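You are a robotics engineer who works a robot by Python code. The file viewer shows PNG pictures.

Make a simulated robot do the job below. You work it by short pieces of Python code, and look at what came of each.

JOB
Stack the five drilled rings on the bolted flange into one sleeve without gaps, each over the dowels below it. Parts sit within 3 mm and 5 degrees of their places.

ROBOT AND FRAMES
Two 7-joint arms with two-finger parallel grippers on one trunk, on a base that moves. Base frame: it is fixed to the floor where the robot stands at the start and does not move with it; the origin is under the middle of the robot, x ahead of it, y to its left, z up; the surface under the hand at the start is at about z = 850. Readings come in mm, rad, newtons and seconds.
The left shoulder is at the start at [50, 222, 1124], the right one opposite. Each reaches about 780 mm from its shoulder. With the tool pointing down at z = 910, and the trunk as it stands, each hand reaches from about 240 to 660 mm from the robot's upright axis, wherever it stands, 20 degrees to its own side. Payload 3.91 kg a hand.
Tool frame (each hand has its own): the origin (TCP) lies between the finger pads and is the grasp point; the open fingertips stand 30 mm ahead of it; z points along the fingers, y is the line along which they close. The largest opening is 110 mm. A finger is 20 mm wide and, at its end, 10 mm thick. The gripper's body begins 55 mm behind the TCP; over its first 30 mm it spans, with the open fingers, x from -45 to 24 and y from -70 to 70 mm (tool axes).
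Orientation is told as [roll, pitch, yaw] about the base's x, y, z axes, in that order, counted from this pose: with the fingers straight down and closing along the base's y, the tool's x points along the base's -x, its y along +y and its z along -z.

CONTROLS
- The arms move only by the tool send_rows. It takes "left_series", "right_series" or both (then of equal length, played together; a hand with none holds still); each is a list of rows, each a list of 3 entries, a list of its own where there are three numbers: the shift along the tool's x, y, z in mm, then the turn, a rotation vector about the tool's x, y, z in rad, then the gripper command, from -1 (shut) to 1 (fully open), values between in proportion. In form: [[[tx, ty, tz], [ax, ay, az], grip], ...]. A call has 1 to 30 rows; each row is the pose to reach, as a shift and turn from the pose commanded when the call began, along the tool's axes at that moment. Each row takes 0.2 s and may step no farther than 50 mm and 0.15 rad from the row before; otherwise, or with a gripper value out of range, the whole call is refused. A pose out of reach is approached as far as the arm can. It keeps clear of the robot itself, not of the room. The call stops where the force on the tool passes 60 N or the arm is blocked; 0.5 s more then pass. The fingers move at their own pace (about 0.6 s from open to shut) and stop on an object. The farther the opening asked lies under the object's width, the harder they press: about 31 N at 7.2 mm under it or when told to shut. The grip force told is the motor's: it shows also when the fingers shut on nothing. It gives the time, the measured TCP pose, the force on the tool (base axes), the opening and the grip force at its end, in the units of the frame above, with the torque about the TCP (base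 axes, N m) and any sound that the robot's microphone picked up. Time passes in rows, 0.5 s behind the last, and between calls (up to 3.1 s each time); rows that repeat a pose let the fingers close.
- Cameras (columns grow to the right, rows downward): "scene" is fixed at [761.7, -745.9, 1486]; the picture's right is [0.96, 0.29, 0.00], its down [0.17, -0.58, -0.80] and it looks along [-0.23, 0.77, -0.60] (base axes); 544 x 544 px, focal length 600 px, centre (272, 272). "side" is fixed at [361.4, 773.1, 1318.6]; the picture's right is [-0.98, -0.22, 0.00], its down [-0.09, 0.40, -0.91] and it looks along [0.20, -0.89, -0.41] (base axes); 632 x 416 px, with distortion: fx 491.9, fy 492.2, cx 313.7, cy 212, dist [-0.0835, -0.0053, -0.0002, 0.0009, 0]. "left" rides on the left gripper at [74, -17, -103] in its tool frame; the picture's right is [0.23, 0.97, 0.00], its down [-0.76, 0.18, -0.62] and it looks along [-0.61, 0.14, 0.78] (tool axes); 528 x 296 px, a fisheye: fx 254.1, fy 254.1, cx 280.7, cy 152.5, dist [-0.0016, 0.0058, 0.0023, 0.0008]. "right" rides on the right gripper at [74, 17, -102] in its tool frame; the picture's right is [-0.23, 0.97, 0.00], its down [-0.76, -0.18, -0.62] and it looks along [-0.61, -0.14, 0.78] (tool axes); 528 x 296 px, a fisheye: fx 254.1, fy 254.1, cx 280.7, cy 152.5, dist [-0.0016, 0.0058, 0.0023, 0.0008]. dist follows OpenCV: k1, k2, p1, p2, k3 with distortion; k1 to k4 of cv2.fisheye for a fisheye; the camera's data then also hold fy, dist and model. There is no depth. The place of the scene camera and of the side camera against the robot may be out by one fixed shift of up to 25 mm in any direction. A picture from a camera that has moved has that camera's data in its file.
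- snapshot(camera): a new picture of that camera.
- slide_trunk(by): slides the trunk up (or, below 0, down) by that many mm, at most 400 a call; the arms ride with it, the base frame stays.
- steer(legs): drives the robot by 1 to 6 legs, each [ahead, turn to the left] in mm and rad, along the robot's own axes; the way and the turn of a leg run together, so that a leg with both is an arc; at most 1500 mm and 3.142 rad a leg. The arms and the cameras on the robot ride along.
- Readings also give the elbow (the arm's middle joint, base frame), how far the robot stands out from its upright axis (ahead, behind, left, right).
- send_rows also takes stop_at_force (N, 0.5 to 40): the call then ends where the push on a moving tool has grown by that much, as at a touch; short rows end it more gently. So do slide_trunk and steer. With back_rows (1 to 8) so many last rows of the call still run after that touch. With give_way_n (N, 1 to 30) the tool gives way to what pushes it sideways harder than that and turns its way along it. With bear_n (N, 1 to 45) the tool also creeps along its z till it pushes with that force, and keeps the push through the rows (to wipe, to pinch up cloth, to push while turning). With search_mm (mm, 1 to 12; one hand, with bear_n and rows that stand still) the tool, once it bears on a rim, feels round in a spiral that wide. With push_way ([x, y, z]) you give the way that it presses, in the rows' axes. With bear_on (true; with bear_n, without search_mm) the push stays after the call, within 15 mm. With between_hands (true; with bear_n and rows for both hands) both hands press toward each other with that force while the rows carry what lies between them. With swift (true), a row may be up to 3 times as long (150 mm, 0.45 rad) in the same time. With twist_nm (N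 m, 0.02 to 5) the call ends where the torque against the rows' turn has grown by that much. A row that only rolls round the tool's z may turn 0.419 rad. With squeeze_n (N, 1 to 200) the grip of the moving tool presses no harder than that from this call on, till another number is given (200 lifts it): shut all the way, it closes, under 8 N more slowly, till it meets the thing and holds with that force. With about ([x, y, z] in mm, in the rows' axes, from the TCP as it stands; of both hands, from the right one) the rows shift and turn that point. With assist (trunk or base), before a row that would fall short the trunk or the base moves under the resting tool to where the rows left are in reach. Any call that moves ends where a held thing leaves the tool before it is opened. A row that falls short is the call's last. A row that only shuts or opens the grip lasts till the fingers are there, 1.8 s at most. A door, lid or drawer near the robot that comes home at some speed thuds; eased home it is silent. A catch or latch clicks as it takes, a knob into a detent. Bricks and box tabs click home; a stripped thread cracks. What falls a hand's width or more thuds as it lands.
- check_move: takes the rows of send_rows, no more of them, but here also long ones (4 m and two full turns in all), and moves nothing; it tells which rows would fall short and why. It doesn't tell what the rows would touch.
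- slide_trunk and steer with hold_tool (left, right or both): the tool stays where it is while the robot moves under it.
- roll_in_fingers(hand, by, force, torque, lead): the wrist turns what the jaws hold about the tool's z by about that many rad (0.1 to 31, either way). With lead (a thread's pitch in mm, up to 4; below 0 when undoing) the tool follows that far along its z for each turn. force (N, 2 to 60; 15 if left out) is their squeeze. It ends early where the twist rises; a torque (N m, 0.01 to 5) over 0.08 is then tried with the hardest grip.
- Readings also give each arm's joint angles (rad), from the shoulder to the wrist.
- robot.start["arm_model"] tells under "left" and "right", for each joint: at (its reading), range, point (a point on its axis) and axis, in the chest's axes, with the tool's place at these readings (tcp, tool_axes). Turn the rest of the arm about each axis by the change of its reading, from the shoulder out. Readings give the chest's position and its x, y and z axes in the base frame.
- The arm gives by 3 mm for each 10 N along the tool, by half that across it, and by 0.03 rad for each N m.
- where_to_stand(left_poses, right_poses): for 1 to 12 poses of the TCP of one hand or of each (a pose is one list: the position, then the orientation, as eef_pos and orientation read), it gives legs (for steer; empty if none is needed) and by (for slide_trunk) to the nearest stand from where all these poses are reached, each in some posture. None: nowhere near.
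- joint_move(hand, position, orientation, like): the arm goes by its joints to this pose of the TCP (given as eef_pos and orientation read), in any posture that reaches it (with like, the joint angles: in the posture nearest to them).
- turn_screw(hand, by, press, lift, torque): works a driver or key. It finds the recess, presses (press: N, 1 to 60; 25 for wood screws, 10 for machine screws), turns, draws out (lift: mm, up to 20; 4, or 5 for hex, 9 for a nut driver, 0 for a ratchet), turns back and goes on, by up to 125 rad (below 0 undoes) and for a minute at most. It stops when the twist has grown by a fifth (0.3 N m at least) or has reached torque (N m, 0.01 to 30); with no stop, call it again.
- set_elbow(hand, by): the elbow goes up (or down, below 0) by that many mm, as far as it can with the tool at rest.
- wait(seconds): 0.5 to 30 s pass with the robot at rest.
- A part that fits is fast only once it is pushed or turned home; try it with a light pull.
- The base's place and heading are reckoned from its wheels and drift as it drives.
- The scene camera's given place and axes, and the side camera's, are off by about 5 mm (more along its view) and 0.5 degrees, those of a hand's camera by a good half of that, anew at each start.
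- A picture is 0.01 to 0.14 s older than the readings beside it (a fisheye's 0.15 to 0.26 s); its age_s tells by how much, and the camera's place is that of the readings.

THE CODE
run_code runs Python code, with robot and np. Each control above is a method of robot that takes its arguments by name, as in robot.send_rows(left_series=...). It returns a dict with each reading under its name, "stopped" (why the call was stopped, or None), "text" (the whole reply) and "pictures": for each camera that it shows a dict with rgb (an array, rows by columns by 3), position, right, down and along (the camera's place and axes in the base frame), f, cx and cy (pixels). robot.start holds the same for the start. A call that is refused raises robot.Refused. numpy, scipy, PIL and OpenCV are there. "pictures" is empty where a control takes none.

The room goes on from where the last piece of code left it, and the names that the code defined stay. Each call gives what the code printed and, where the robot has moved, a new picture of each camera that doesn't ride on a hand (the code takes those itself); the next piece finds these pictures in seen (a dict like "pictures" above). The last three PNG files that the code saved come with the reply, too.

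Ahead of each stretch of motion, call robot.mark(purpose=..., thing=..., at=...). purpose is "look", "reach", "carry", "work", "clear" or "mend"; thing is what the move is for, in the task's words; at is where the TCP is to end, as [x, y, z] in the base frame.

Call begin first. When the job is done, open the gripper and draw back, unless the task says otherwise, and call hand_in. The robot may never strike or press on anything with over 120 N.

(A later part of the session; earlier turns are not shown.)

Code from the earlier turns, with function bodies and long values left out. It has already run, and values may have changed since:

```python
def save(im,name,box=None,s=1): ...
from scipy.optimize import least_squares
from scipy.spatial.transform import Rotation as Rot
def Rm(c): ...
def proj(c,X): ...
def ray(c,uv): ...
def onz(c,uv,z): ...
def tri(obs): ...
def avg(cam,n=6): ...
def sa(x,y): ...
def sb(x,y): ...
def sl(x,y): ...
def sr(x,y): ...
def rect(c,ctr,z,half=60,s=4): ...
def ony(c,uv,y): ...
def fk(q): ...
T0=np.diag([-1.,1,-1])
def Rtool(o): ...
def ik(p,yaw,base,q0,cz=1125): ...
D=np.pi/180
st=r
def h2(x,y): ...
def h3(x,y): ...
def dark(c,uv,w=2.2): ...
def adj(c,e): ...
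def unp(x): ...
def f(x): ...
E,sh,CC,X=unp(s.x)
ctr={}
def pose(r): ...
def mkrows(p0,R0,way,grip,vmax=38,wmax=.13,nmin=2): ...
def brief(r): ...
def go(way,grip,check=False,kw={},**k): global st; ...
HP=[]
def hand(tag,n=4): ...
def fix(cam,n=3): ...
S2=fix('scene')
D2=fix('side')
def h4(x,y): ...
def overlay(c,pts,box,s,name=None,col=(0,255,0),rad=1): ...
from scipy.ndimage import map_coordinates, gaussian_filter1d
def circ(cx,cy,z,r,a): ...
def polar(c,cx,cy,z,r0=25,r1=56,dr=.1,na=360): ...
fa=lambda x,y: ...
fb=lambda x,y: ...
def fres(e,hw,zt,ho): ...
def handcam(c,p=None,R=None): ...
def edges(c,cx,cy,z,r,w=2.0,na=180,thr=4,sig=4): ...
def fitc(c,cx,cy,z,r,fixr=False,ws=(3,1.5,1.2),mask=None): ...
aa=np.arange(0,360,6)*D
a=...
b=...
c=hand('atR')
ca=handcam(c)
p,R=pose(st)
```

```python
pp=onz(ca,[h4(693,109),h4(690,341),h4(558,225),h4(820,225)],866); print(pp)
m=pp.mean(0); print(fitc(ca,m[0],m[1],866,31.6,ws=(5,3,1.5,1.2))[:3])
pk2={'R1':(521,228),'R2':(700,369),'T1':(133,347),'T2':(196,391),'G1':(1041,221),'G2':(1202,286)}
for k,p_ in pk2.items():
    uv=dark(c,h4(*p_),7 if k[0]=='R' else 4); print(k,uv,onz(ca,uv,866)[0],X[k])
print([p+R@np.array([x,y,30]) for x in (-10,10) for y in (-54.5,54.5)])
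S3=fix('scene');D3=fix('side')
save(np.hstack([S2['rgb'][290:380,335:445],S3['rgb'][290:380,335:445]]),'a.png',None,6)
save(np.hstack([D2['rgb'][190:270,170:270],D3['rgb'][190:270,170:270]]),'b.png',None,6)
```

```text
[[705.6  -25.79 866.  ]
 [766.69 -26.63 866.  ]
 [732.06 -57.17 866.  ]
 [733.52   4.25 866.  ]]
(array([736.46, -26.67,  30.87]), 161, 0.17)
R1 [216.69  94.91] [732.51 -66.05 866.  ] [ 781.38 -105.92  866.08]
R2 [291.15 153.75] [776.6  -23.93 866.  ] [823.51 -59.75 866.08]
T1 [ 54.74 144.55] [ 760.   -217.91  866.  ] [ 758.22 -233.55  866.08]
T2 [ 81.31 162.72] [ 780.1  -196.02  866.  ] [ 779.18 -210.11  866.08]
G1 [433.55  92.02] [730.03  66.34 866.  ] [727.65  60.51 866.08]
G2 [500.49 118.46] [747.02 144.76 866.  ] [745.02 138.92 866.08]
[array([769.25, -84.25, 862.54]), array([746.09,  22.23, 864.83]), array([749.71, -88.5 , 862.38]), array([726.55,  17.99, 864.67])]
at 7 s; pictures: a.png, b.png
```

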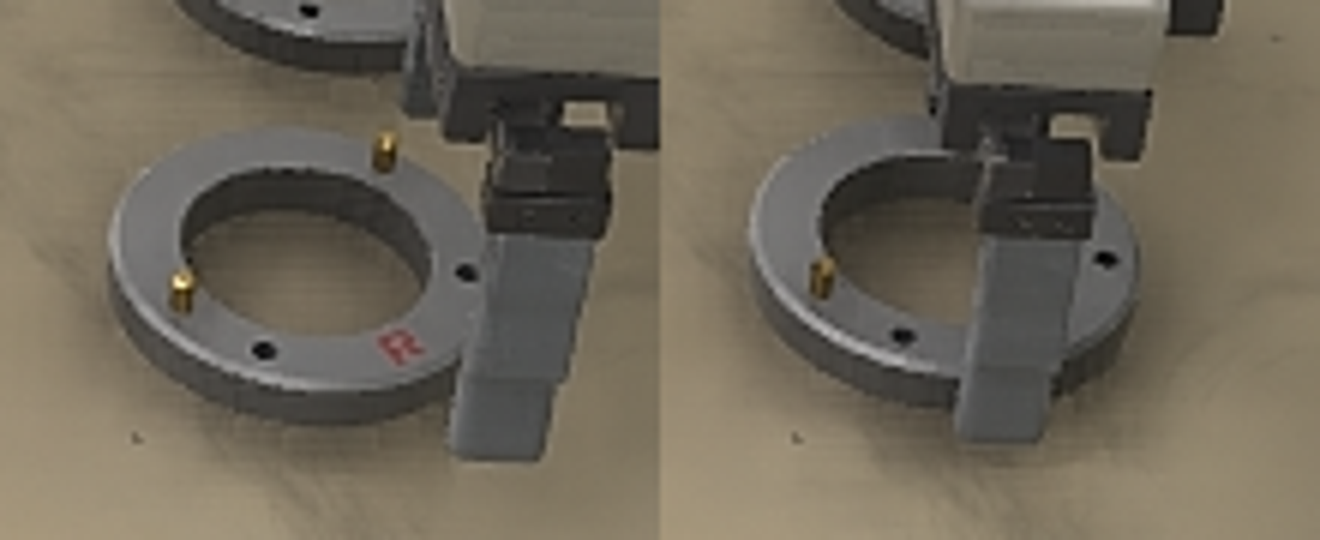

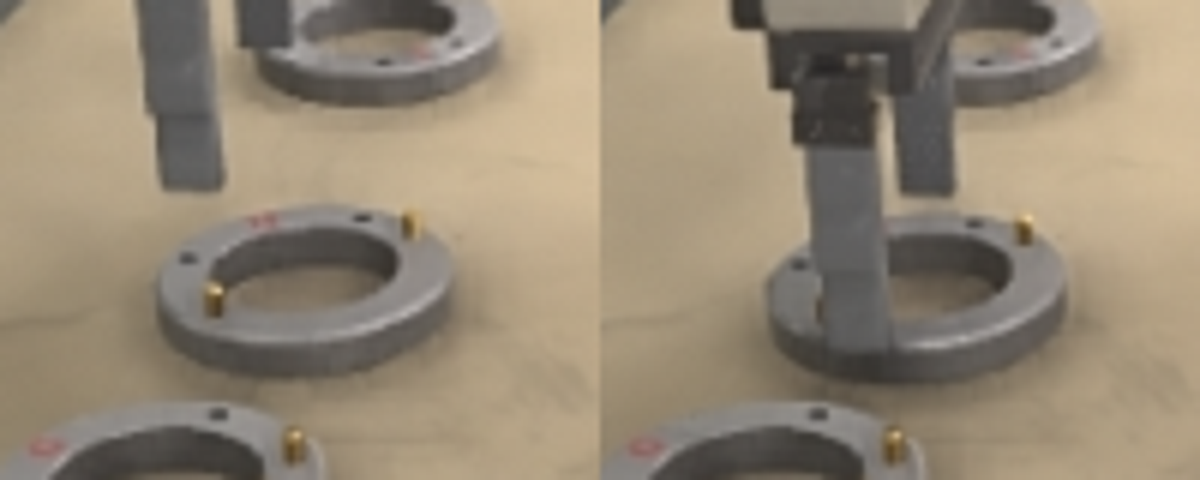

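```python
cmd=[np.array([746.6,-33.5,883.5]),Rtool([0,0,12*D])]
def go(way,grip,check=False,kw={},extra=0,**k):
    global st,cmd
    rows=mkrows(cmd[0],cmd[1],way,grip,**k); rows+= [rows[-1]]*extra
    if check: print(len(rows),robot.check_move(right_series=rows)['text']); return
    st=robot.send_rows(right_series=rows,**kw); brief(st)
    o=way[-1][1]
    cmd=[np.array(way[-1][0],float),Rtool(o if np.ndim(o) else [0,0,o])]
    if st['stopped']: cmd=list(pose(st)); print(st['text'])
    return st
def ringfit(c,x,y,z,Ri=31.6,ws=(6,3,1.5,1.2)):
    f_,n,sd,_=fitc(c,x,y,z,Ri,ws=ws)
    Q=c['position']+(np.r_[f_[:2],z]-c['position'])*Ri/f_[2]; return Q,n,sd
print(ringfit(ca,736.5,-26.7,866))
robot.mark(purpose='mend',thing='drilled ring R',at=[738,-26.6,902])
go([([746.0,-33,898],12*D),([738,-26.6,902],12*D)],1,vmax=15)
c=hand('preR2'); ca=handcam(c); save(c['rgb'],'a.png',None,2)
print(ringfit(ca,738,-26.6,865)); p,R=pose(st); print(R.T@(c['position']-p))
S4=fix('scene'); D4=fix('side')
for S in (S3,S4): print(dark(S,(335+243/6,290+336/6)))
```

```text
(array([737.96, -26.53, 862.97]), 157, 0.16)
stopped: None | t 7.9 pos [739.5, -25.9, 903.6] ori [-0.001, 0.0, 0.213] F [-0.7, -0.1, 1.0] M [0.02, 0.03, -0.03] w 110.0 0.1 q [1.648, 0.944, -1.791, 1.459, -1.51, 1.421, -2.365] elbow [565.4, -251.5, 1137.9] chest [142.7, 34.8, 1125.3]
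right joints allow a turn about the tool's z of [5.411, -0.524]
(array([737.38, -26.5 , 865.67]), 146, 0.15)
[  73.72   16.66 -102.72]
[375.03 345.61]
[374.95 345.59]
at 8 s; pictures: scene, side, a.png
```

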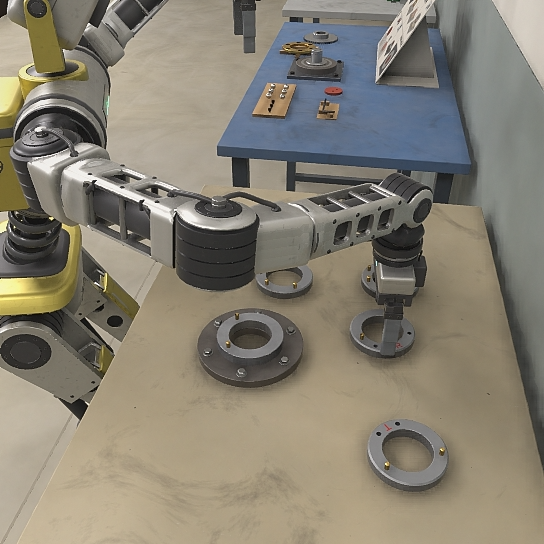

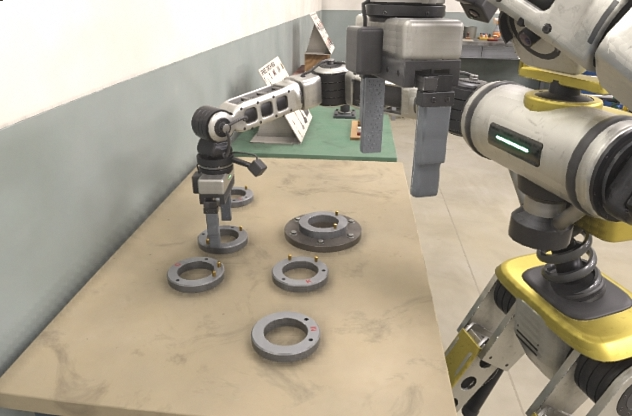

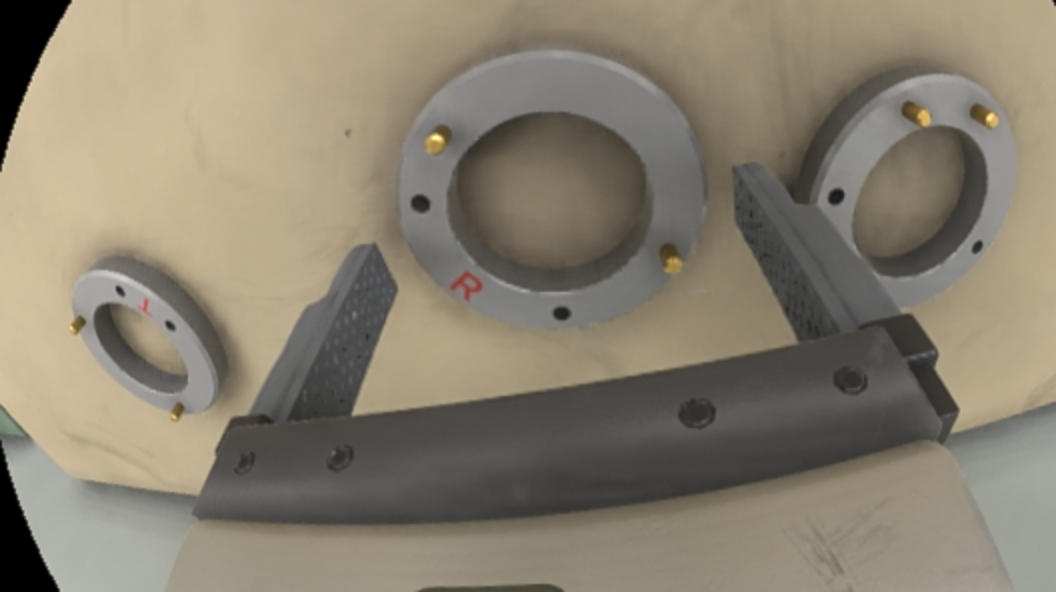

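```python
def gw(w): return w/55.-1
def rel(d,dyaw=0):
    o=Rot.from_matrix(cmd[1]@T0).as_euler('xyz'); o[2]+=dyaw
    return (cmd[0]+np.array(d,float),o)
def grasp(Q,thing):
    global st,cmd
    p,R=pose(st); tgt=rel(Q+[0,0,18.2]-p)
    robot.mark(purpose='reach',thing=thing,at=(Q+[0,0,18.2]).tolist())
    go([tgt],1,vmax=16)
    if st['stopped'] or abs(st['right_wrist_force'][2])>4: print('contact!'); return False
    st=robot.send_rows(right_series=[[[0,0,0],[0,0,0],-1]]); brief(st); return True
Q=ringfit(ca,738,-26.6,865)[0]
grasp(Q,'drilled ring R')
c=hand('gripR'); ca=handcam(c); save(c['rgb'],'a.png',None,2.4)
p,R=pose(st); Q,n,sd=ringfit(ca,p[0],p[1],p[2]-18); print(Q,n,sd,R.T@(Q-p))
```

```text
stopped: None | t 8.7 pos [736.8, -26.9, 883.7] ori [-0.001, 0.0, 0.211] F [0.2, -0.5, 0.1] M [0.0, 0.03, 0.02] w 110.0 0.0 q [1.611, 0.944, -1.798, 1.464, -1.529, 1.379, -2.358] elbow [565.2, -252.9, 1126.5] chest [142.7, 34.8, 1125.3]
right joints allow a turn about the tool's z of [5.236, -0.524]
stopped: None | t 9.7 pos [736.8, -27.1, 883.3] ori [-0.001, 0.0, 0.211] F [-0.8, -0.3, -0.4] M [-0.01, 0.0, 0.02] w 99.4 30.8 q [1.609, 0.946, -1.798, 1.464, -1.529, 1.379, -2.358] elbow [564.0, -254.9, 1131.0] chest [142.7, 34.8, 1125.3]
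left_mean force [0.09, -0.06, 0.11]
right_mean force [0.25, 0.04, 0.46]
right joints allow a turn about the tool's z of [5.236, -0.524]
[737.68 -27.01 864.3 ] 156 0.18 [-0.87 -0.08 19.  ]
at 10 s; pictures: scene, side, a.png
```

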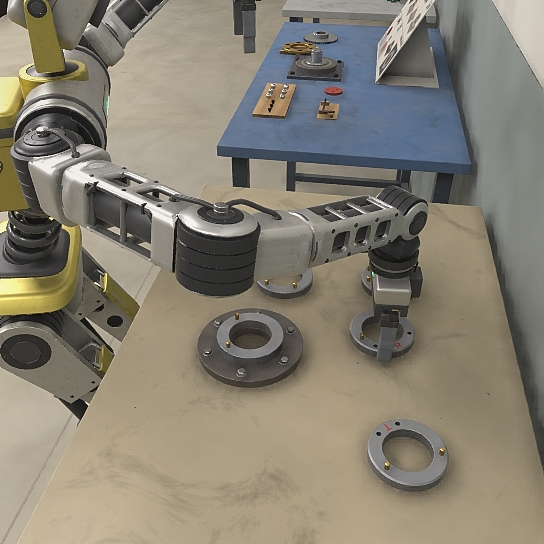

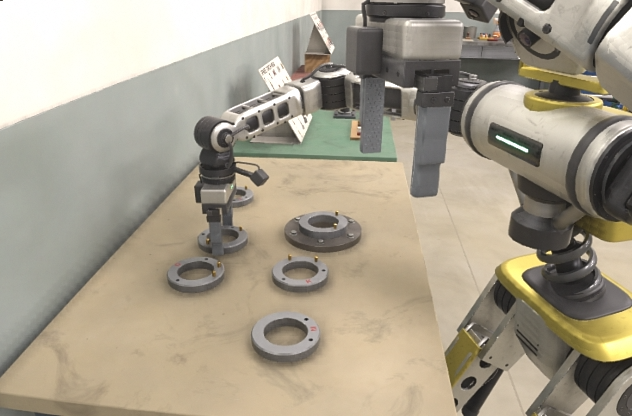

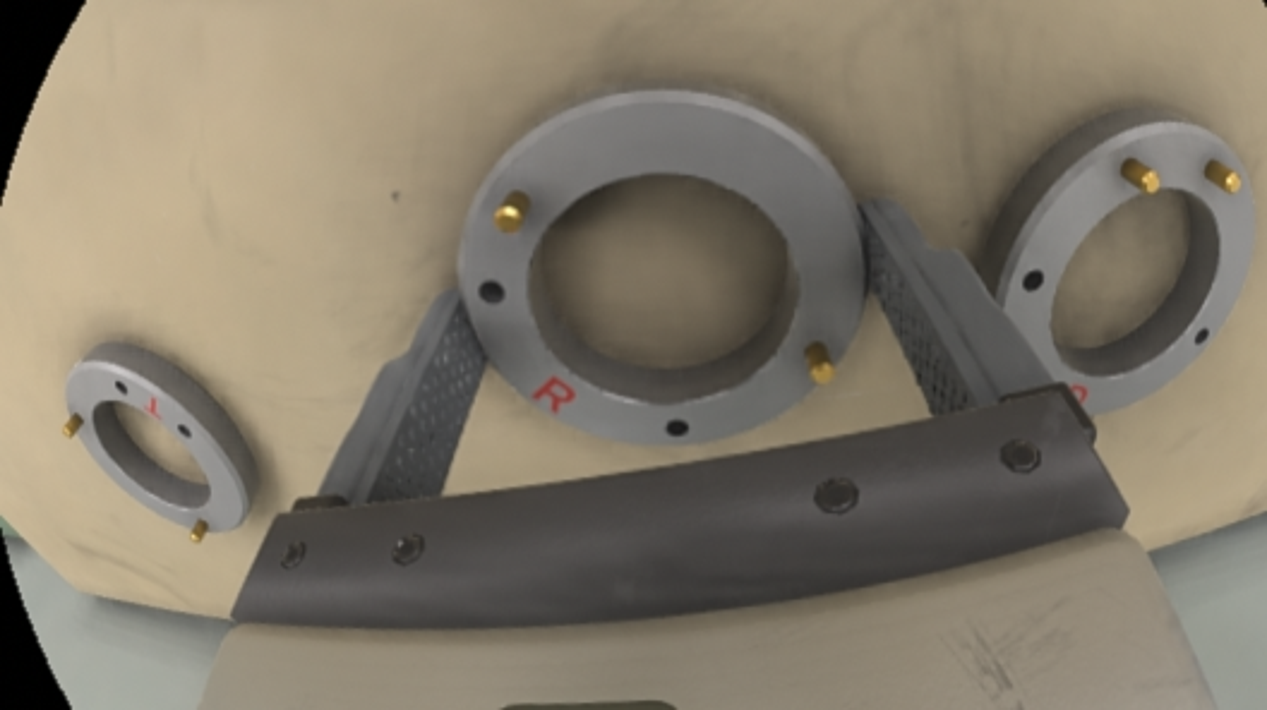

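```python
from scipy.ndimage import label
def gold(c,X3,rad=8):
    uv=proj(c,X3)[0]; w=rad*c['f']/np.linalg.norm(np.array(X3)-c['position'])*1.15
    im=c['rgb'].astype(float); n=int(w+2); x0,y0=np.round(uv).astype(int)
    ys,xs=np.mgrid[y0-n:y0+n+1,x0-n:x0+n+1]; ys=np.clip(ys,0,im.shape[0]-1); xs=np.clip(xs,0,im.shape[1]-1); q=im[ys,xs]
    sat=(q[...,0]-q[...,2])/(q[...,0]+q[...,2]+10)
    W=np.clip((sat-.19)/.08,0,1)*(np.hypot(xs-uv[0],ys-uv[1])<w)
    if W.sum()<.5: return None
    return np.array([(W*xs).sum(),(W*ys).sum()])/W.sum()
def ang(Pt,Q): 
    d=np.array(Pt)[:2]-np.array(Q)[:2]; return np.array([np.arctan2(d[1],d[0])/D,np.hypot(*d)])
def hole(c,X3):
    w=5*c['f']/np.linalg.norm(np.array(X3)-c['position']); return dark(c,proj(c,X3)[0],max(w*.85,1.8))
def feats(c,Q,ha,da,hd=4.7):
    out=[]
    for a_ in ha:
        try: out.append(('h',ang(onz(c,hole(c,circ(*Q,40.6,np.array([a_*D]))[0]),Q[2])[0],Q)))
        except Exception: out.append(('h',None))
    for a_ in da:
        u=gold(c,circ(Q[0],Q[1],Q[2]+hd,40.6,np.array([a_*D]))[0])
        out.append(('d',None if u is None else ang(onz(c,u,Q[2]+hd)[0],Q)))
    return out
A0={'F':([],[137.7,237]),'R':([10,-92.5],[72,230.4]),'G':([68.8,-93],[162,208]),'T':([114.5,158],[9.6,-124]),'K':([62,189.4],[-48,-123]),'N':([163.6,235],[])}
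for k,(ha,da) in A0.items():
    for cam in ['scene','side','right','left']:
        try:
            z=ctr[k][2]; f_,n,sd,_=fitc(CC[cam],*ctr[k],31.6,ws=(4,3,2)); Q=np.r_[f_[:2],z]
            print(k,cam,f_,n,*[f'{t}{v}' for t,v in feats(CC[cam],Q,ha,da)])
        except Exception as e: print(k,cam,'-')
for c in HP[2:]:
    ca=handcam(c)
    for k,xy,ha,da in [('R',(737.5,-27),[4,-96],[68,228]),('G',(731.8,106.4),*A0['G']),('T',(800,-238),*A0['T'])]:
        Q,n,sd=ringfit(ca,*xy,865); print(c['tag'],k,Q,n,*[f'{t}{v}' for t,v in feats(ca,Q,ha,da)])
```

```text
F scene [ 549.25 -120.32   31.51] 147 d[136.73  40.9 ] d[-122.87   40.17]
F side [ 546.8  -112.39   31.27] 85 d[137.28  38.74] d[-120.87   41.45]
F right [ 547.51 -116.33   31.5 ] 138 d[137.35  40.49] d[-123.53   39.79]
numpy/_core/_methods.py:222: RuntimeWarning: Degrees of freedom <= 0 for slice
  ret = _var(a, axis=axis, dtype=dtype, out=out, ddof=ddof,
numpy/_core/_methods.py:180: RuntimeWarning: invalid value encountered in divide
  arrmean = um.true_divide(arrmean, div, out=arrmean,
numpy/_core/_methods.py:214: RuntimeWarning: invalid value encountered in scalar divide
  ret = ret.dtype.type(ret / rcount)
F left [ 549.84 -121.81   31.6 ] 0 dNone dNone
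R scene [782.92 -65.89  31.68] 147 h[ 8.55 40.97] h[-92.28  40.03] d[72.2  42.14] d[-127.7    39.81]
R side [782.49 -63.9   31.21] 82 h[ 5.33 41.59] h[-91.19  41.99] d[72.37 40.12] d[-125.37   41.78]
R right [782.18 -65.1   31.38] 39 h[ 7.26 41.7 ] h[-85.86  41.35] dNone dNone
R left [781.92 -64.71  31.51] 80 h[ 6.81 41.82] h[-90.74  41.63] d[70.45 40.14] d[-128.12   40.19]
G scene [729.44 100.51  31.64] 134 h[68.04 41.51] h[-92.22  40.23] d[163.27  41.1 ] d[-149.77   40.71]
G side [728.99 102.1   31.7 ] 93 h[66.11 40.17] h[-92.31  41.57] d[166.47  38.86] d[-148.91   40.81]
G right [728.55 101.26  31.61] 72 h[66.09 41.17] h[-91.31  40.51] d[164.24  40.14] d[-149.61   39.27]
G left [728.14 101.59  31.57] 100 h[66.24 40.88] h[-90.51  41.16] d[164.31  39.91] d[-151.02   40.42]
T scene [ 796.53 -247.72   31.71] 161 h[114.8   41.24] h[159.55  40.79] d[ 8.16 41.13] d[-121.95   39.77]
T side [ 795.39 -244.96   30.82] 63 h[114.89  39.83] h[163.92  38.76] d[ 3.35 42.71] d[-117.22   42.94]
T right [ 795.95 -246.88   31.23] 81 h[114.18  40.23] h[160.6  40.1] d[ 8.08 42.44] dNone
T left [ 797.05 -250.25   31.6 ] 0 h[115.81  38.48] h[166.7   34.35] dNone dNone
K scene [552.38  57.01  31.71] 123 h[61.49 41.05] h[-170.06   40.91] d[-46.37  38.63] d[-122.24   38.93]
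K side [551.86  58.41  31.51] 102 h[59.76 40.25] h[-168.09   40.81] d[-48.78  42.62] d[-118.07   42.65]
K right [551.55  57.58  31.76] 115 h[60.09 41.04] h[-169.1    40.27] dNone d[-119.72   40.82]
K left [551.7   58.15  31.71] 68 h[60.09 40.52] h[-176.04   39.96] d[-47.52  42.38] dNone
N scene [530.64 226.79  31.51] 101 h[163.56  41.27] h[-124.13   40.05]
N side [530.29 228.23  31.75] 126 h[165.66  40.64] h[-122.37   41.14]
N right [530.13 227.67  31.81] 87 h[164.76  40.43] h[-122.71   40.59]
N left [530.02 227.91  31.9 ] 134 h[164.99  40.08] h[-122.65   40.55]
preR2 R [737.38 -26.49 865.67] 145 h[ 3.66 41.12] h[-95.62  40.71] d[67.63 41.22] d[-129.69   40.36]
preR2 G [731.51 108.23 865.77] 156 h[67.33 41.37] h[-91.47  40.4 ] d[163.91  40.32] d[-150.32   39.65]
preR2 T [ 800.87 -239.62  864.67] 121 h[115.23  39.65] h[161.42  39.84] d[ 4.81 42.64] d[-119.04   41.78]
gripR R [737.67 -27.   864.32] 153 h[ 3.74 41.13] h[-95.75  40.64] d[67.28 41.44] d[-129.87   40.27]
gripR G [732.16 107.24 864.5 ] 155 h[67.55 41.6 ] h[-91.69  40.12] d[163.52  40.44] d[-150.81   39.45]
gripR T [ 801.4  -241.01  863.02] 108 h[115.39  39.82] h[161.47  39.95] d[ 5.25 42.6 ] d[-118.44   42.31]
at 10 s; pictures: none, as the robot has not moved
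```

```python
import warnings; warnings.filterwarnings('ignore')
robot.mark(purpose='carry',thing='drilled ring R',at=[552.5,-112,913])
way=[(cmd[0]+[0,0,25],10*D),([680,-55,948],-30*D),([565,-107,946],-102*D),([552.5,-112,938],-114.8*D)]
go(way,-1,check=True,wmax=.145,vmax=30)
go(way,-1,wmax=.145,vmax=30)
c=hand('hovR'); ca=handcam(c); save(c['rgb'],'a.png',(130,0,430,220),4.5)
p,R=pose(st); Q,n,sd=ringfit(ca,p[0],p[1],p[2]-19); print(Q,n,sd,R.T@(Q-p))
```

```text
18 every row is in reach
stopped: None | t 13.6 pos [554.9, -111.8, 940.2] ori [-0.002, 0.002, -2.002] F [0.0, -0.2, -5.4] M [0.0, 0.0, 0.0] w 99.4 31.3 q [1.761, 1.522, -1.744, 2.34, -1.55, 1.576, 0.162] elbow [460.3, -384.5, 1129.8] chest [143.6, 34.7, 1124.3]
right joints allow a turn about the tool's z of [2.793, -3.142]
[ 554.4  -112.41  921.93] 153 0.18 [-0.8  -0.16 18.27]
at 14 s; pictures: scene, side, a.png
```

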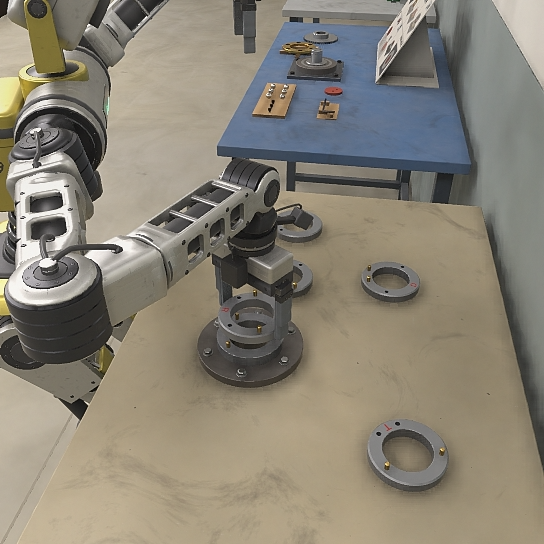

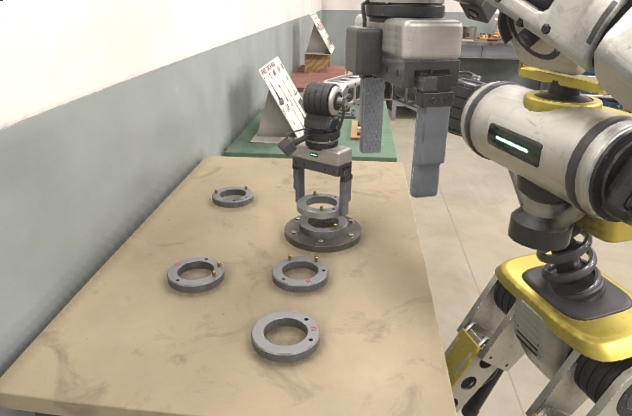

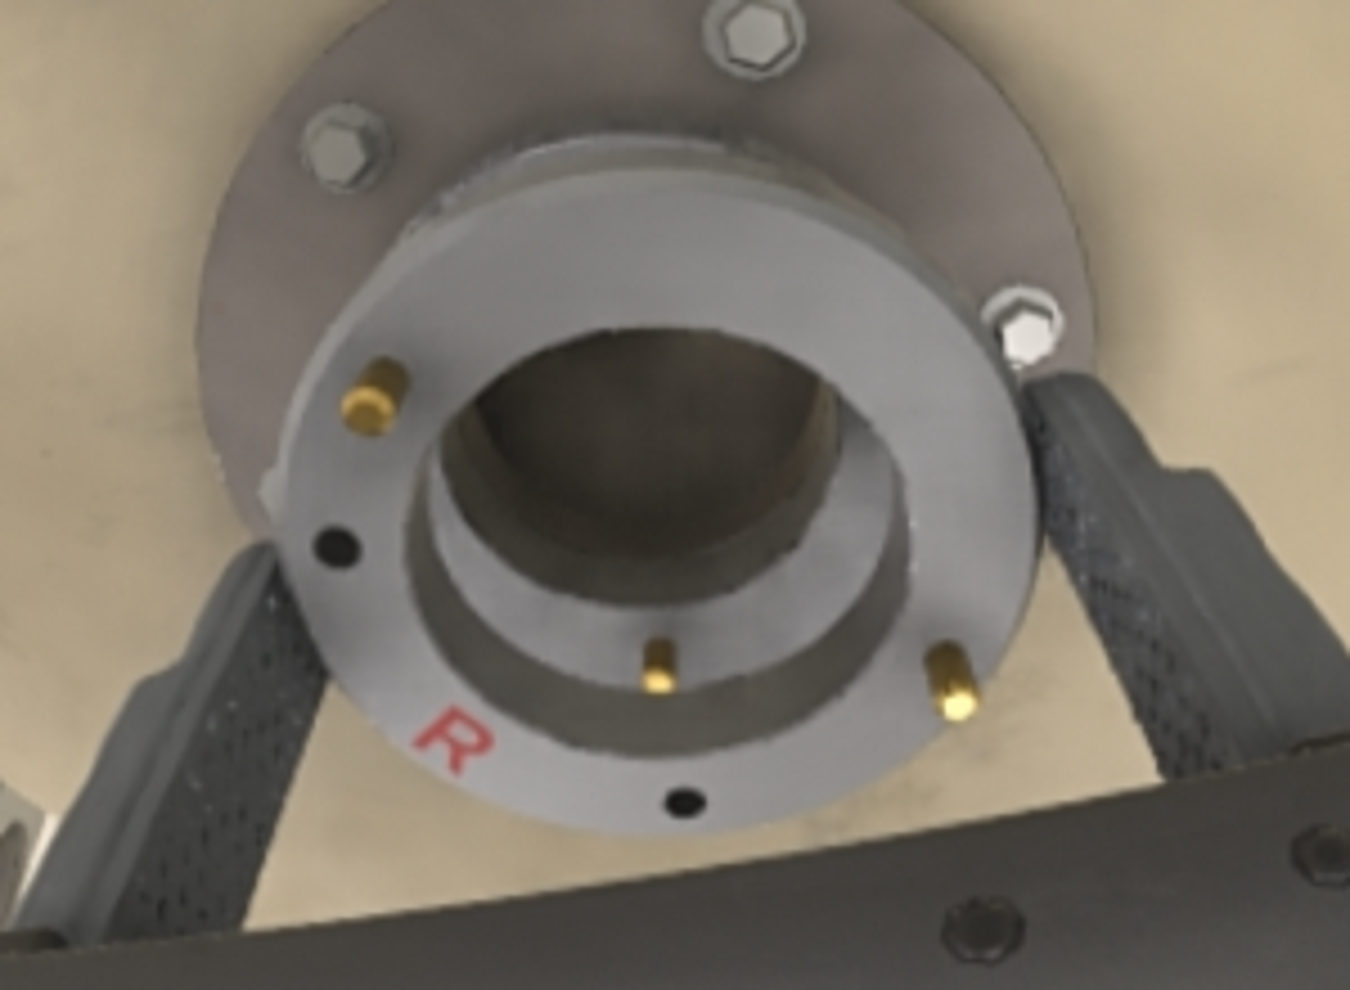

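```python
S5=fix('scene');D5=fix('side')
def thru(c,Qr,h=15,Ri=31.6,m=1.5):
    def mask(Pn,uv,a):
        ok=np.ones(len(Pn),bool)
        for z in (Qr[2],Qr[2]-h):
            t=(z-c['position'][2])/(Pn[:,2]-c['position'][2]); q=c['position']+(Pn-c['position'])*t[:,None]
            ok&=np.hypot(*(q[:,:2]-Qr[:2]).T)<Ri-m
        return ok
    return mask
QR=Q.copy()
for z in (877,879,881,883):
    print(z,fitc(ca,553,-112,z,31.6,mask=thru(ca,QR),ws=(4,3,1.5))[:3],fitc(ca,553,-112,z,31.6,fixr=True,mask=thru(ca,QR),ws=(4,3,1.5))[:3])
for z in (859,861,863): print('plate',z,fitc(ca,553,-112,z,80,ws=(5,3,1.5))[:3])
print('ring bottom',[ (h,fitc(ca,*QR[:2],QR[2]-h,31.6,fixr=True,mask=thru(ca,QR,0),ws=(2,1.5))[:3]) for h in (14,15,16)])
for cam,c0,c1 in (('scene',CC['scene'],S5),('side',CC['side'],D5)):
    for zF in (879.7,):
        fF=fitc(c0,548.5,-118,zF,31.6,ws=(4,3,2))
        for dz in (40,41,42,43):
            fR=fitc(c1,550,-118,zF+dz,31.6,ws=(4,3,2)); print(cam,dz,fF[:3],fR[:3],fR[0][:2]-fF[0][:2])
aa=np.arange(0,360,5)*D
overlay(ca,np.vstack([circ(*QR,31.6,aa),circ(*QR[:2],QR[2]-15,31.6,aa),circ(*QR[:2],QR[2]-15,50,aa),circ(*QR[:2],QR[2]-2,50,aa)]),(170,10,380,200),6,'a.png')
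save(np.hstack([S5['rgb'][280:370,205:295],D5['rgb'][170:260,278:368]]),'b.png',None,8)
```

```text
877 (array([ 548.61, -113.59,   32.53]), 66, 0.17) (array([ 547.92, -114.56,   31.6 ]), 51, 0.17)
879 (array([ 549.2 , -112.92,   32.06]), 70, 0.19) (array([ 548.74, -113.33,   31.6 ]), 68, 0.18)
881 (array([ 549.9 , -112.16,   31.69]), 70, 0.18) (array([ 549.79, -112.21,   31.6 ]), 72, 0.19)
883 (array([ 550.49, -111.5 ,   31.23]), 73, 0.2) (array([ 550.85, -111.19,   31.6 ]), 74, 0.2)
plate 859 (array([ 547.47, -114.67,   80.32]), 65, 0.15)
plate 861 (array([ 548.06, -114.02,   79.47]), 65, 0.16)
plate 863 (array([ 548.67, -113.36,   78.58]), 66, 0.16)
ring bottom [(14, (array([ 555.19, -111.48,   31.6 ]), 79, 0.17)), (15, (array([ 554.64, -112.2 ,   31.6 ]), 84, 0.14)), (16, (array([ 554.05, -112.91,   31.6 ]), 85, 0.14))]
scene 40 (array([ 548.39, -117.89,   31.64]), 144, 0.17) (array([ 551.62, -114.99,   32.16]), 113, 0.22) [3.23 2.9 ]
scene 41 (array([ 548.39, -117.89,   31.64]), 144, 0.17) (array([ 551.97, -116.09,   32.08]), 108, 0.21) [3.58 1.8 ]
scene 42 (array([ 548.39, -117.89,   31.64]), 144, 0.17) (array([ 552.38, -117.24,   32.02]), 108, 0.21) [3.99 0.65]
scene 43 (array([ 548.39, -117.89,   31.64]), 144, 0.17) (array([ 552.77, -118.32,   31.98]), 112, 0.22) [ 4.38 -0.43]
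side 40 (array([ 547.75, -117.18,   31.46]), 90, 0.2) (array([ 552.88, -121.28,   31.49]), 94, 0.2) [ 5.13 -4.1 ]
side 41 (array([ 547.75, -117.18,   31.46]), 90, 0.2) (array([ 552.39, -119.03,   31.4 ]), 90, 0.2) [ 4.64 -1.85]
side 42 (array([ 547.75, -117.18,   31.46]), 90, 0.2) (array([ 551.91, -116.75,   31.32]), 83, 0.19) [4.16 0.44]
side 43 (array([ 547.75, -117.18,   31.46]), 90, 0.2) (array([ 551.43, -114.43,   31.25]), 95, 0.2) [3.68 2.75]
at 14 s; pictures: a.png, b.png
```

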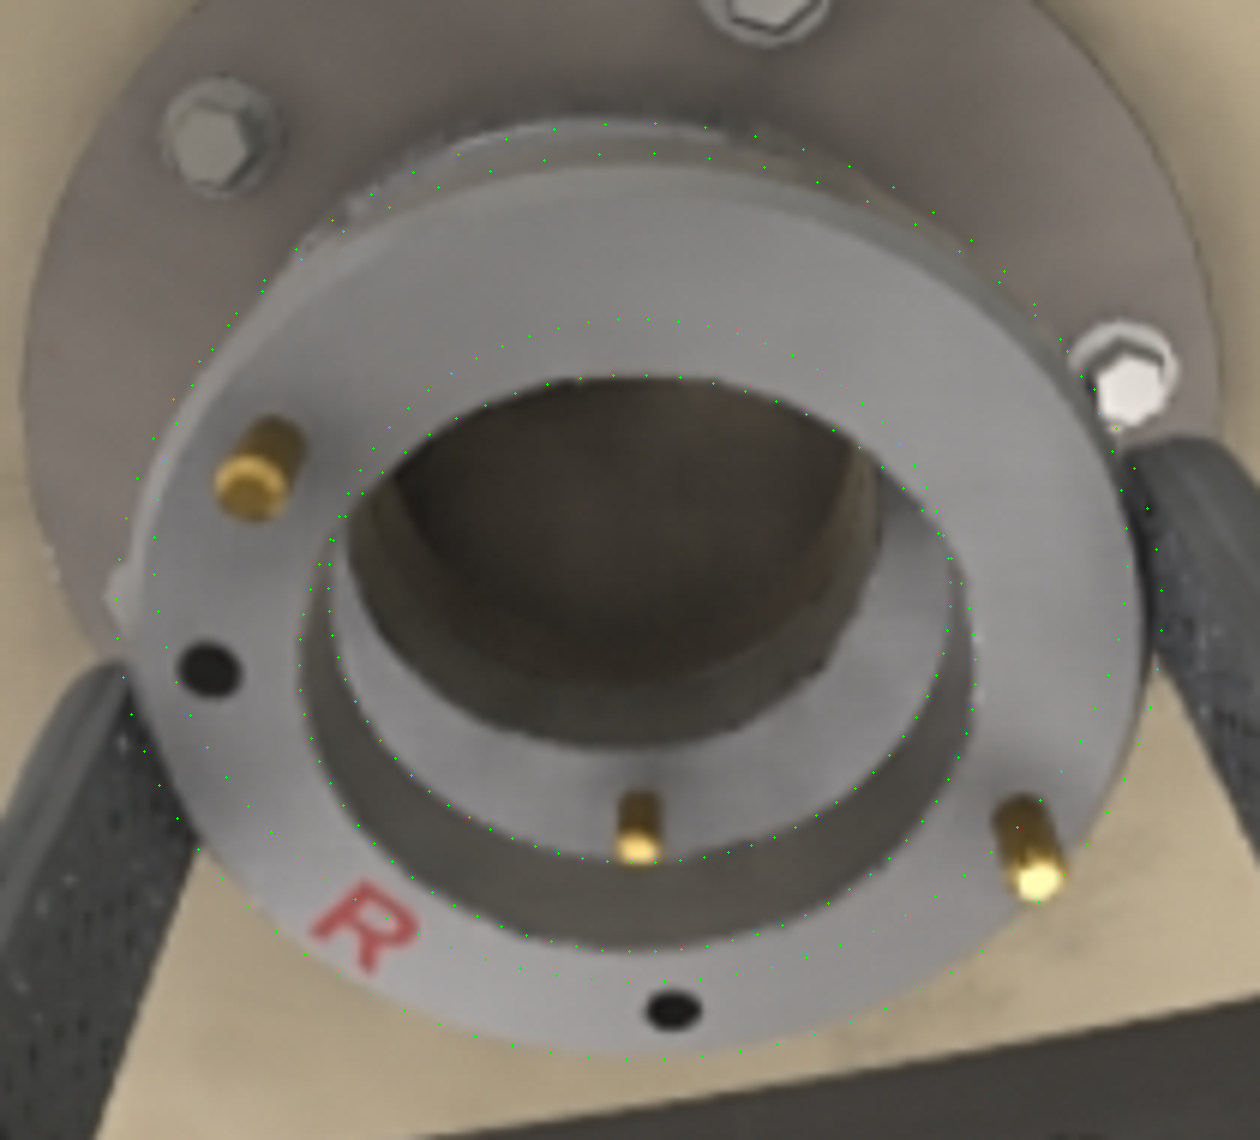

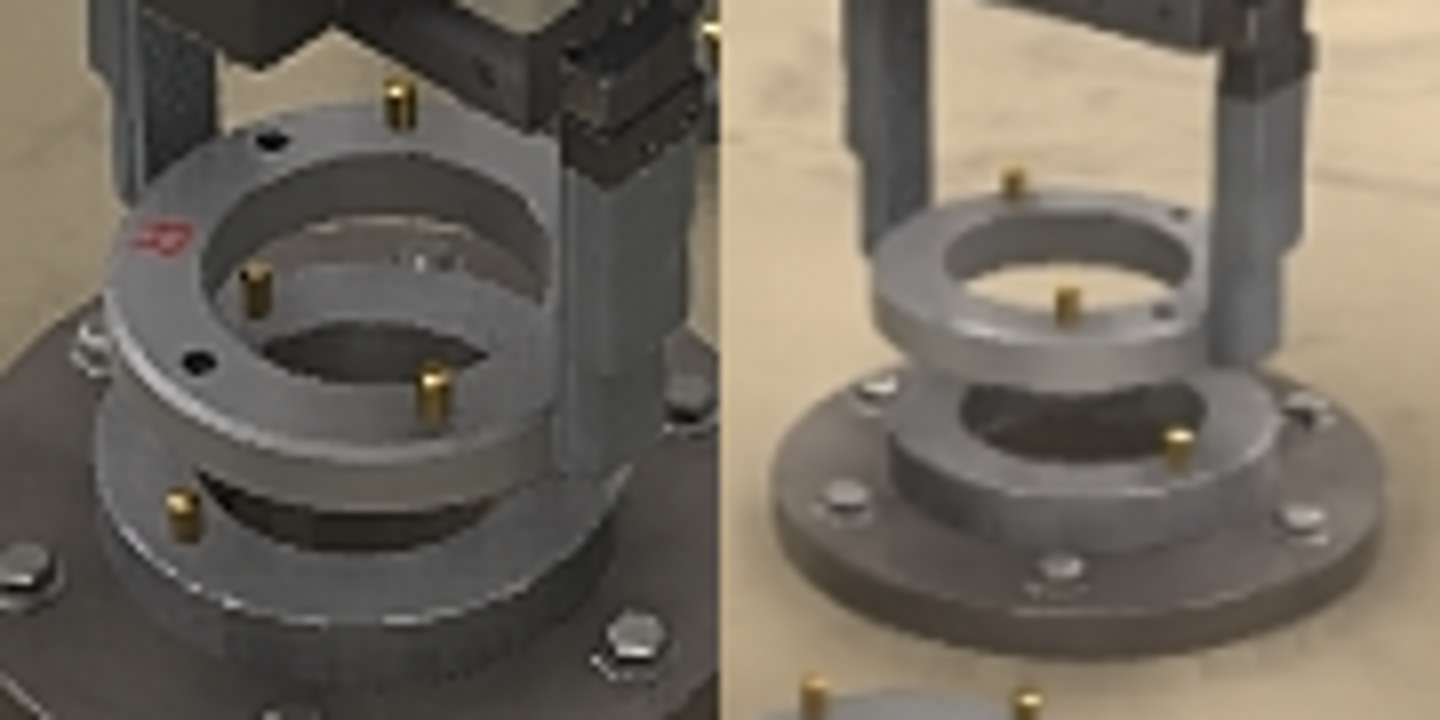

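```python
QF=np.array([548.1,-117.55,879.5])
def tri_feat(cams_,X3,kind):
    ob=[]
    for c_ in cams_:
        u=gold(c_,X3) if kind=='d' else hole(c_,X3)
        if u is not None: ob.append((c_,u))
    return tri(ob)
dw=[tri_feat([CC['scene'],CC['side']],circ(*QF[:2],QF[2]+5,40.6,np.array([a_*D]))[0],'d') for a_ in (137,236.7)]
hl=[tri_feat([S5,D5],circ(QF[0]+4,QF[1]+.5,QF[2]+42,40.6,np.array([a_*D]))[0],'h') for a_ in (137,236.7)]
for d_,h_ in zip(dw,hl): print(d_,h_,h_[0]-d_[0])
def chord(a,b): d=np.array(b)-np.array(a); return np.arctan2(d[1],d[0])/D,np.hypot(d[0],d[1])
print(chord(dw[0][0],dw[1][0]),chord(hl[0][0],hl[1][0]))
for c0,c1 in ((CC['scene'],S5),(CC['side'],D5)):
    print(chord(*[onz(c0,gold(c0,d_[0]),884.5)[0] for d_ in dw]),chord(*[onz(c1,hole(c1,h_[0]),921.6)[0] for h_ in hl]))
print('right far',chord(*[onz(CC['right'],gold(CC['right'],d_[0]),884.5)[0] for d_ in dw]))
hh=[onz(ca,hole(ca,circ(*QR,40.6,np.array([a_*D]))[0]),QR[2])[0] for a_ in (137,236.7)]; print(hh,chord(*hh))
u=gold(ca,circ(549.7,-112.5,885,40.6,np.array([236.7*D]))[0]); print([onz(ca,u,z) for z in (884,885,886)])
```

```text
(array([518.86, -90.17, 884.83]), [array([0.1, 0. ]), array([ 0.1, -0. ])]) (array([522.23, -89.58, 921.82]), [array([-0., -0.]), array([-0.,  0.])]) [ 3.37  0.59 36.99]
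(array([ 526.46, -152.15,  884.81]), [array([-0.1, -0. ]), array([-0.1,  0. ])]) (array([ 530.05, -151.53,  921.91]), [array([-0.1, -0. ]), array([-0.,  0.])]) [ 3.6   0.62 37.1 ]
(np.float64(-83.01537554355563), np.float64(62.44316296477712)) (np.float64(-82.79976892001297), np.float64(62.44346599209601))
(np.float64(-82.63951857723498), np.float64(62.5184049628453)) (np.float64(-82.80460387522456), np.float64(62.379201764201085))
(np.float64(-83.36701543416625), np.float64(62.60940372575184)) (np.float64(-82.80636263715148), np.float64(62.69373221593718))
right far (np.float64(-82.66810693990821), np.float64(61.44857381969266))
[array([524.84, -84.97, 921.93]), array([ 532.43, -146.34,  921.93])] (np.float64(-82.95554686476831), np.float64(61.8370994292374))
[array([[ 526.12, -147.45,  884.  ]]), array([[ 526.61, -146.86,  885.  ]]), array([[ 527.1 , -146.27,  886.  ]])]
at 14 s; pictures: none, as the robot has not moved
```

```python
c=hand('hovRb'); cb=handcam(c); print(c['sd'],c['position'],HP[-2]['position'],HP[-2]['sd'])
QR=ringfit(cb,*QR)[0]; print(QR)
print(fitc(cb,550,-112.5,QR[2]-42,31.6,mask=thru(cb,QR),ws=(4,3,1.5))[:3])
hh=[onz(cb,hole(cb,circ(*QR,40.6,np.array([a_*D]))[0]),QR[2])[0] for a_ in (137,236.7)]; print(hh,chord(*hh))
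u=gold(cb,circ(549.7,-112.5,885,40.6,np.array([236.7*D]))[0]); print(u,onz(cb,u,QR[2]-37))
a=overlay(ca,np.array([hh[1]-[0,0,z] for z in range(0,43,2)]),(250,110,320,190),10); b=overlay(cb,np.array([hh[1]-[0,0,z] for z in range(0,43,2)]+[onz(cb,u,885)[0]]),(250,110,320,190),10)
save(np.hstack([a,b]),'a.png')
ims=[robot.snapshot(camera='right')['pictures']['right'] for i in range(4)]
for i_ in ims: print(i_['rgb'].mean(),i_['age_s'],i_['position'],gold(dict(cb,rgb=i_['rgb']),circ(549.7,-112.5,885,40.6,np.array([236.7*D]))[0]),hole(dict(cb,rgb=i_['rgb']),hh[1]))
```

```text
6.225117840105182 [ 600.5  -52.6 1042.5] [ 600.5  -52.6 1042.5] 5.962701447836313
[ 554.41 -112.42  921.94]
(array([ 549.56, -112.54,   31.92]), 71, 0.19)
[array([524.85, -84.97, 921.94]), array([ 532.44, -146.34,  921.94])] (np.float64(-82.94985101061748), np.float64(61.83628143814415))
[275.95 148.4 ] [[ 526.6  -146.86  884.94]]
122.71568941100192 0.189 [ 600.5  -52.6 1042.5] [275.97 148.4 ] [281.7  178.01]
116.31673363704614 0.189 [ 600.5  -52.6 1042.5] [275.95 148.49] [281.69 178.01]
125.85219381313131 0.189 [ 600.5  -52.6 1042.5] [275.94 148.48] [281.7  178.02]
118.58497133497133 0.189 [ 600.5  -52.6 1042.5] [275.98 148.42] [281.7  178.01]
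at 14 s; pictures: a.png
```

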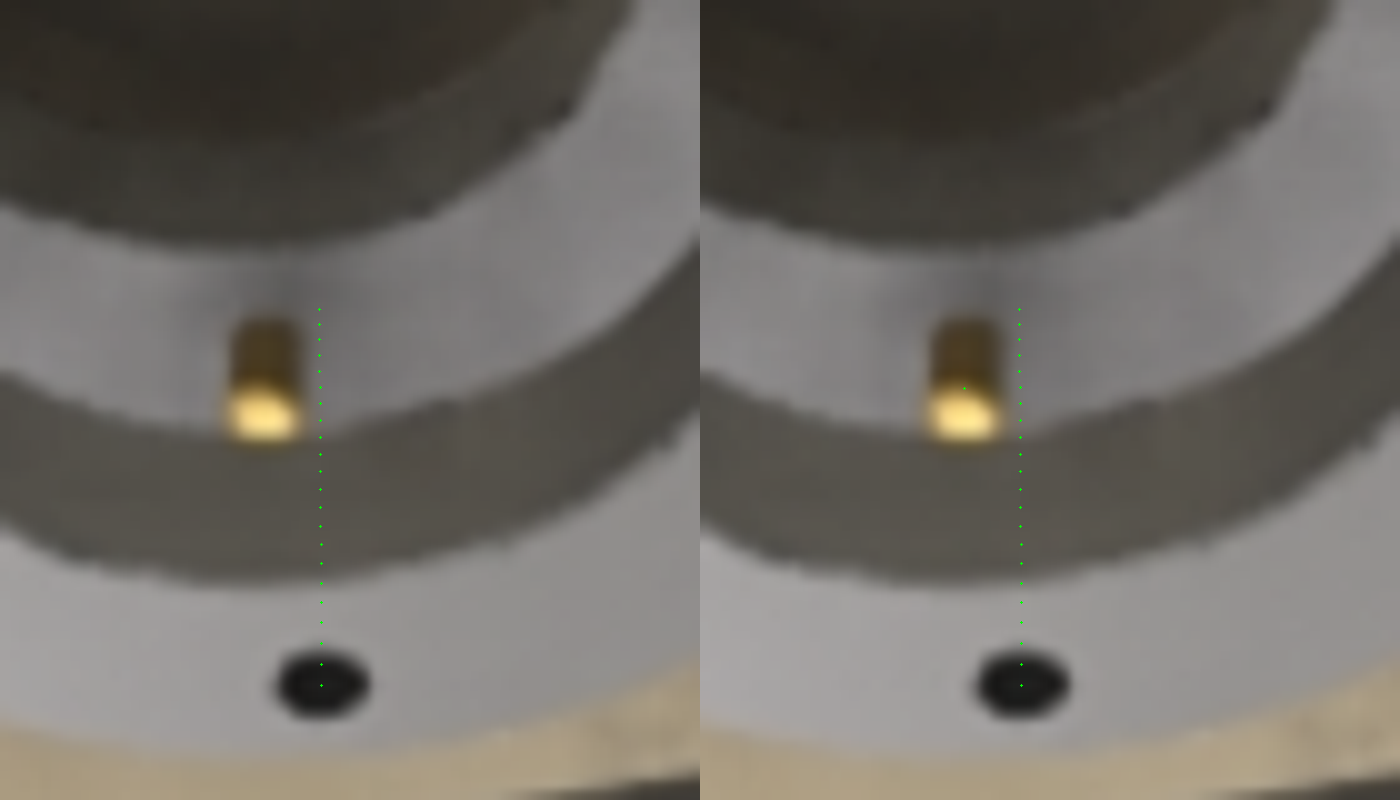

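```python
st=robot.wait(seconds=.5); brief(st)
def measure(tag,QFx,angs,dz,ref,show=True):
    """QFx: top centre of the stack in the fixed cameras' frame; ref: (scene,side) pictures of the free stack"""
    c=hand(tag); cb=handcam(c); S=fix('scene'); Dd=fix('side'); p,R=pose(st); out={}
    QR=ringfit(cb,p[0],p[1],p[2]-18.5)[0]; print('ring in tool',R.T@(QR-p))
    try:
        dw=[tri_feat(ref,circ(*QFx[:2],QFx[2]+5,40.6,np.array([a_*D]))[0],'d') for a_ in angs]
        f1=fitc(S,*QFx[:2],QFx[2]+dz,31.8,ws=(6,4,3,2))[0]; f2=fitc(Dd,*QFx[:2],QFx[2]+dz,31.5,ws=(7,5,3,2))[0]
        QRx=tri([(S,proj(S,[*f1[:2],QFx[2]+dz])[0]),(Dd,proj(Dd,[*f2[:2],QFx[2]+dz])[0])])
        g1=fitc(ref[0],*QFx,31.8,ws=(4,3,2))[0]; g2=fitc(ref[1],*QFx,31.5,ws=(5,3,2))[0]
        QB=tri([(S,proj(S,[*g1[:2],QFx[2]])[0]),(Dd,proj(Dd,[*g2[:2],QFx[2]])[0])])
        print('fixed bore: stack',QB,'ring',QRx,'diff',QRx[0]-QB[0]); dz=(QRx[0]-QB[0])[2]
        hl=[tri_feat([S,Dd],circ(*QRx[0],40.6,np.array([a_*D]))[0],'h') for a_ in angs]
        for d_,h_ in zip(dw,hl): print('fixed hole-dowel',h_[0]-d_[0],d_[1],h_[1])
        print('chords dowel',np.array(chord(dw[0][0],dw[1][0])),'holes',np.array(chord(hl[0][0],hl[1][0])))
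        print('scene only',np.array(chord(*[onz(ref[0],gold(ref[0],d_[0]),QB[0][2]+5)[0] for d_ in dw])),np.array(chord(*[onz(S,hole(S,circ(*QRx[0],40.6,np.array([a_*D]))[0]),QRx[0][2])[0] for a_ in angs])))
    except Exception as e: print('fixed failed',e)
    fb_=fitc(cb,*QR[:2],QR[2]-dz,31.6,mask=thru(cb,QR),ws=(5,3,1.5)); print('hand bore',fb_[:3],'diff',QR[:2]-fb_[0][:2],'dz',dz)
    hh=[onz(cb,hole(cb,circ(*QR,40.6,np.array([a_*D]))[0]),QR[2])[0] for a_ in angs]; print('hand holes chord',np.array(chord(*hh)))
    for a_,h_ in zip(angs,hh):
        Xd=circ(*fb_[0][:2],QR[2]-dz+5,40.6,np.array([a_*D]))
        if thru(cb,QR,m=0)(Xd,0,0)[0]:
            u=gold(cb,Xd[0])
            if u is not None: print('hand hole-dowel',a_,h_-onz(cb,u,Xd[0,2])[0])
    if show:
        overlay(cb,np.vstack([circ(*QR[:2],QR[2]-dz,31.6,aa)]+[[h_-[0,0,z] for z in np.arange(0,dz,3)] for h_ in hh]),(160,10,390,200),5,'a.png')
        u=proj(S,QFx+[0,0,dz/2])[0].astype(int); v=proj(Dd,QFx+[0,0,dz/2])[0].astype(int)
        save(np.hstack([S['rgb'][u[1]-45:u[1]+45,u[0]-45:u[0]+45],Dd['rgb'][v[1]-45:v[1]+45,v[0]-45:v[0]+45]]),'b.png',None,7)
    return QR,dz
measure('hovRc',QF,(137,236.7),42,(CC['scene'],CC['side']))
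```

```text
stopped: None | t 14.1 pos [555.2, -111.9, 940.3] ori [-0.003, 0.002, -1.999] F [-0.7, 0.2, -5.2] M [-0.01, -0.01, 0.01] w 99.4 30.8 q [1.761, 1.522, -1.744, 2.34, -1.548, 1.576, 0.159] elbow [460.3, -384.5, 1129.8] chest [143.7, 34.8, 1124.3]
left_mean force [-0.2, 0.2, 0.05]
right_mean force [-0.15, -0.11, -5.48]
ring in tool [-0.76 -0.05 18.03]
fixed bore: stack (array([ 548.08, -117.63,  879.43]), [array([-0.2, -0. ]), array([-0.1,  0. ])]) ring (array([ 551.8 , -117.48,  921.31]), [array([-0.1, -0. ]), array([-0.1,  0. ])]) diff [ 3.73  0.14 41.88]
fixed hole-dowel [ 3.22  0.38 36.83] [array([0.1, 0. ]), array([ 0.1, -0. ])] [array([-0.1, -0. ]), array([-0.1,  0. ])]
fixed hole-dowel [ 3.27  0.37 36.79] [array([-0.1, -0. ]), array([-0.1,  0. ])] [array([-0.2, -0. ]), array([-0.1,  0. ])]
chords dowel [-83.02  62.44] holes [-82.98  62.46]
scene only [-82.64  62.53] [-82.85  62.57]
hand bore (array([ 551.4 , -112.72,   32.11]), 78, 0.19) diff [3.4 0.2] dz 41.88416760538166
hand holes chord [-82.74  61.69]
hand hole-dowel 236.7 [ 3.96  1.37 36.88]
at 14 s; pictures: scene, side, a.png, b.png
```

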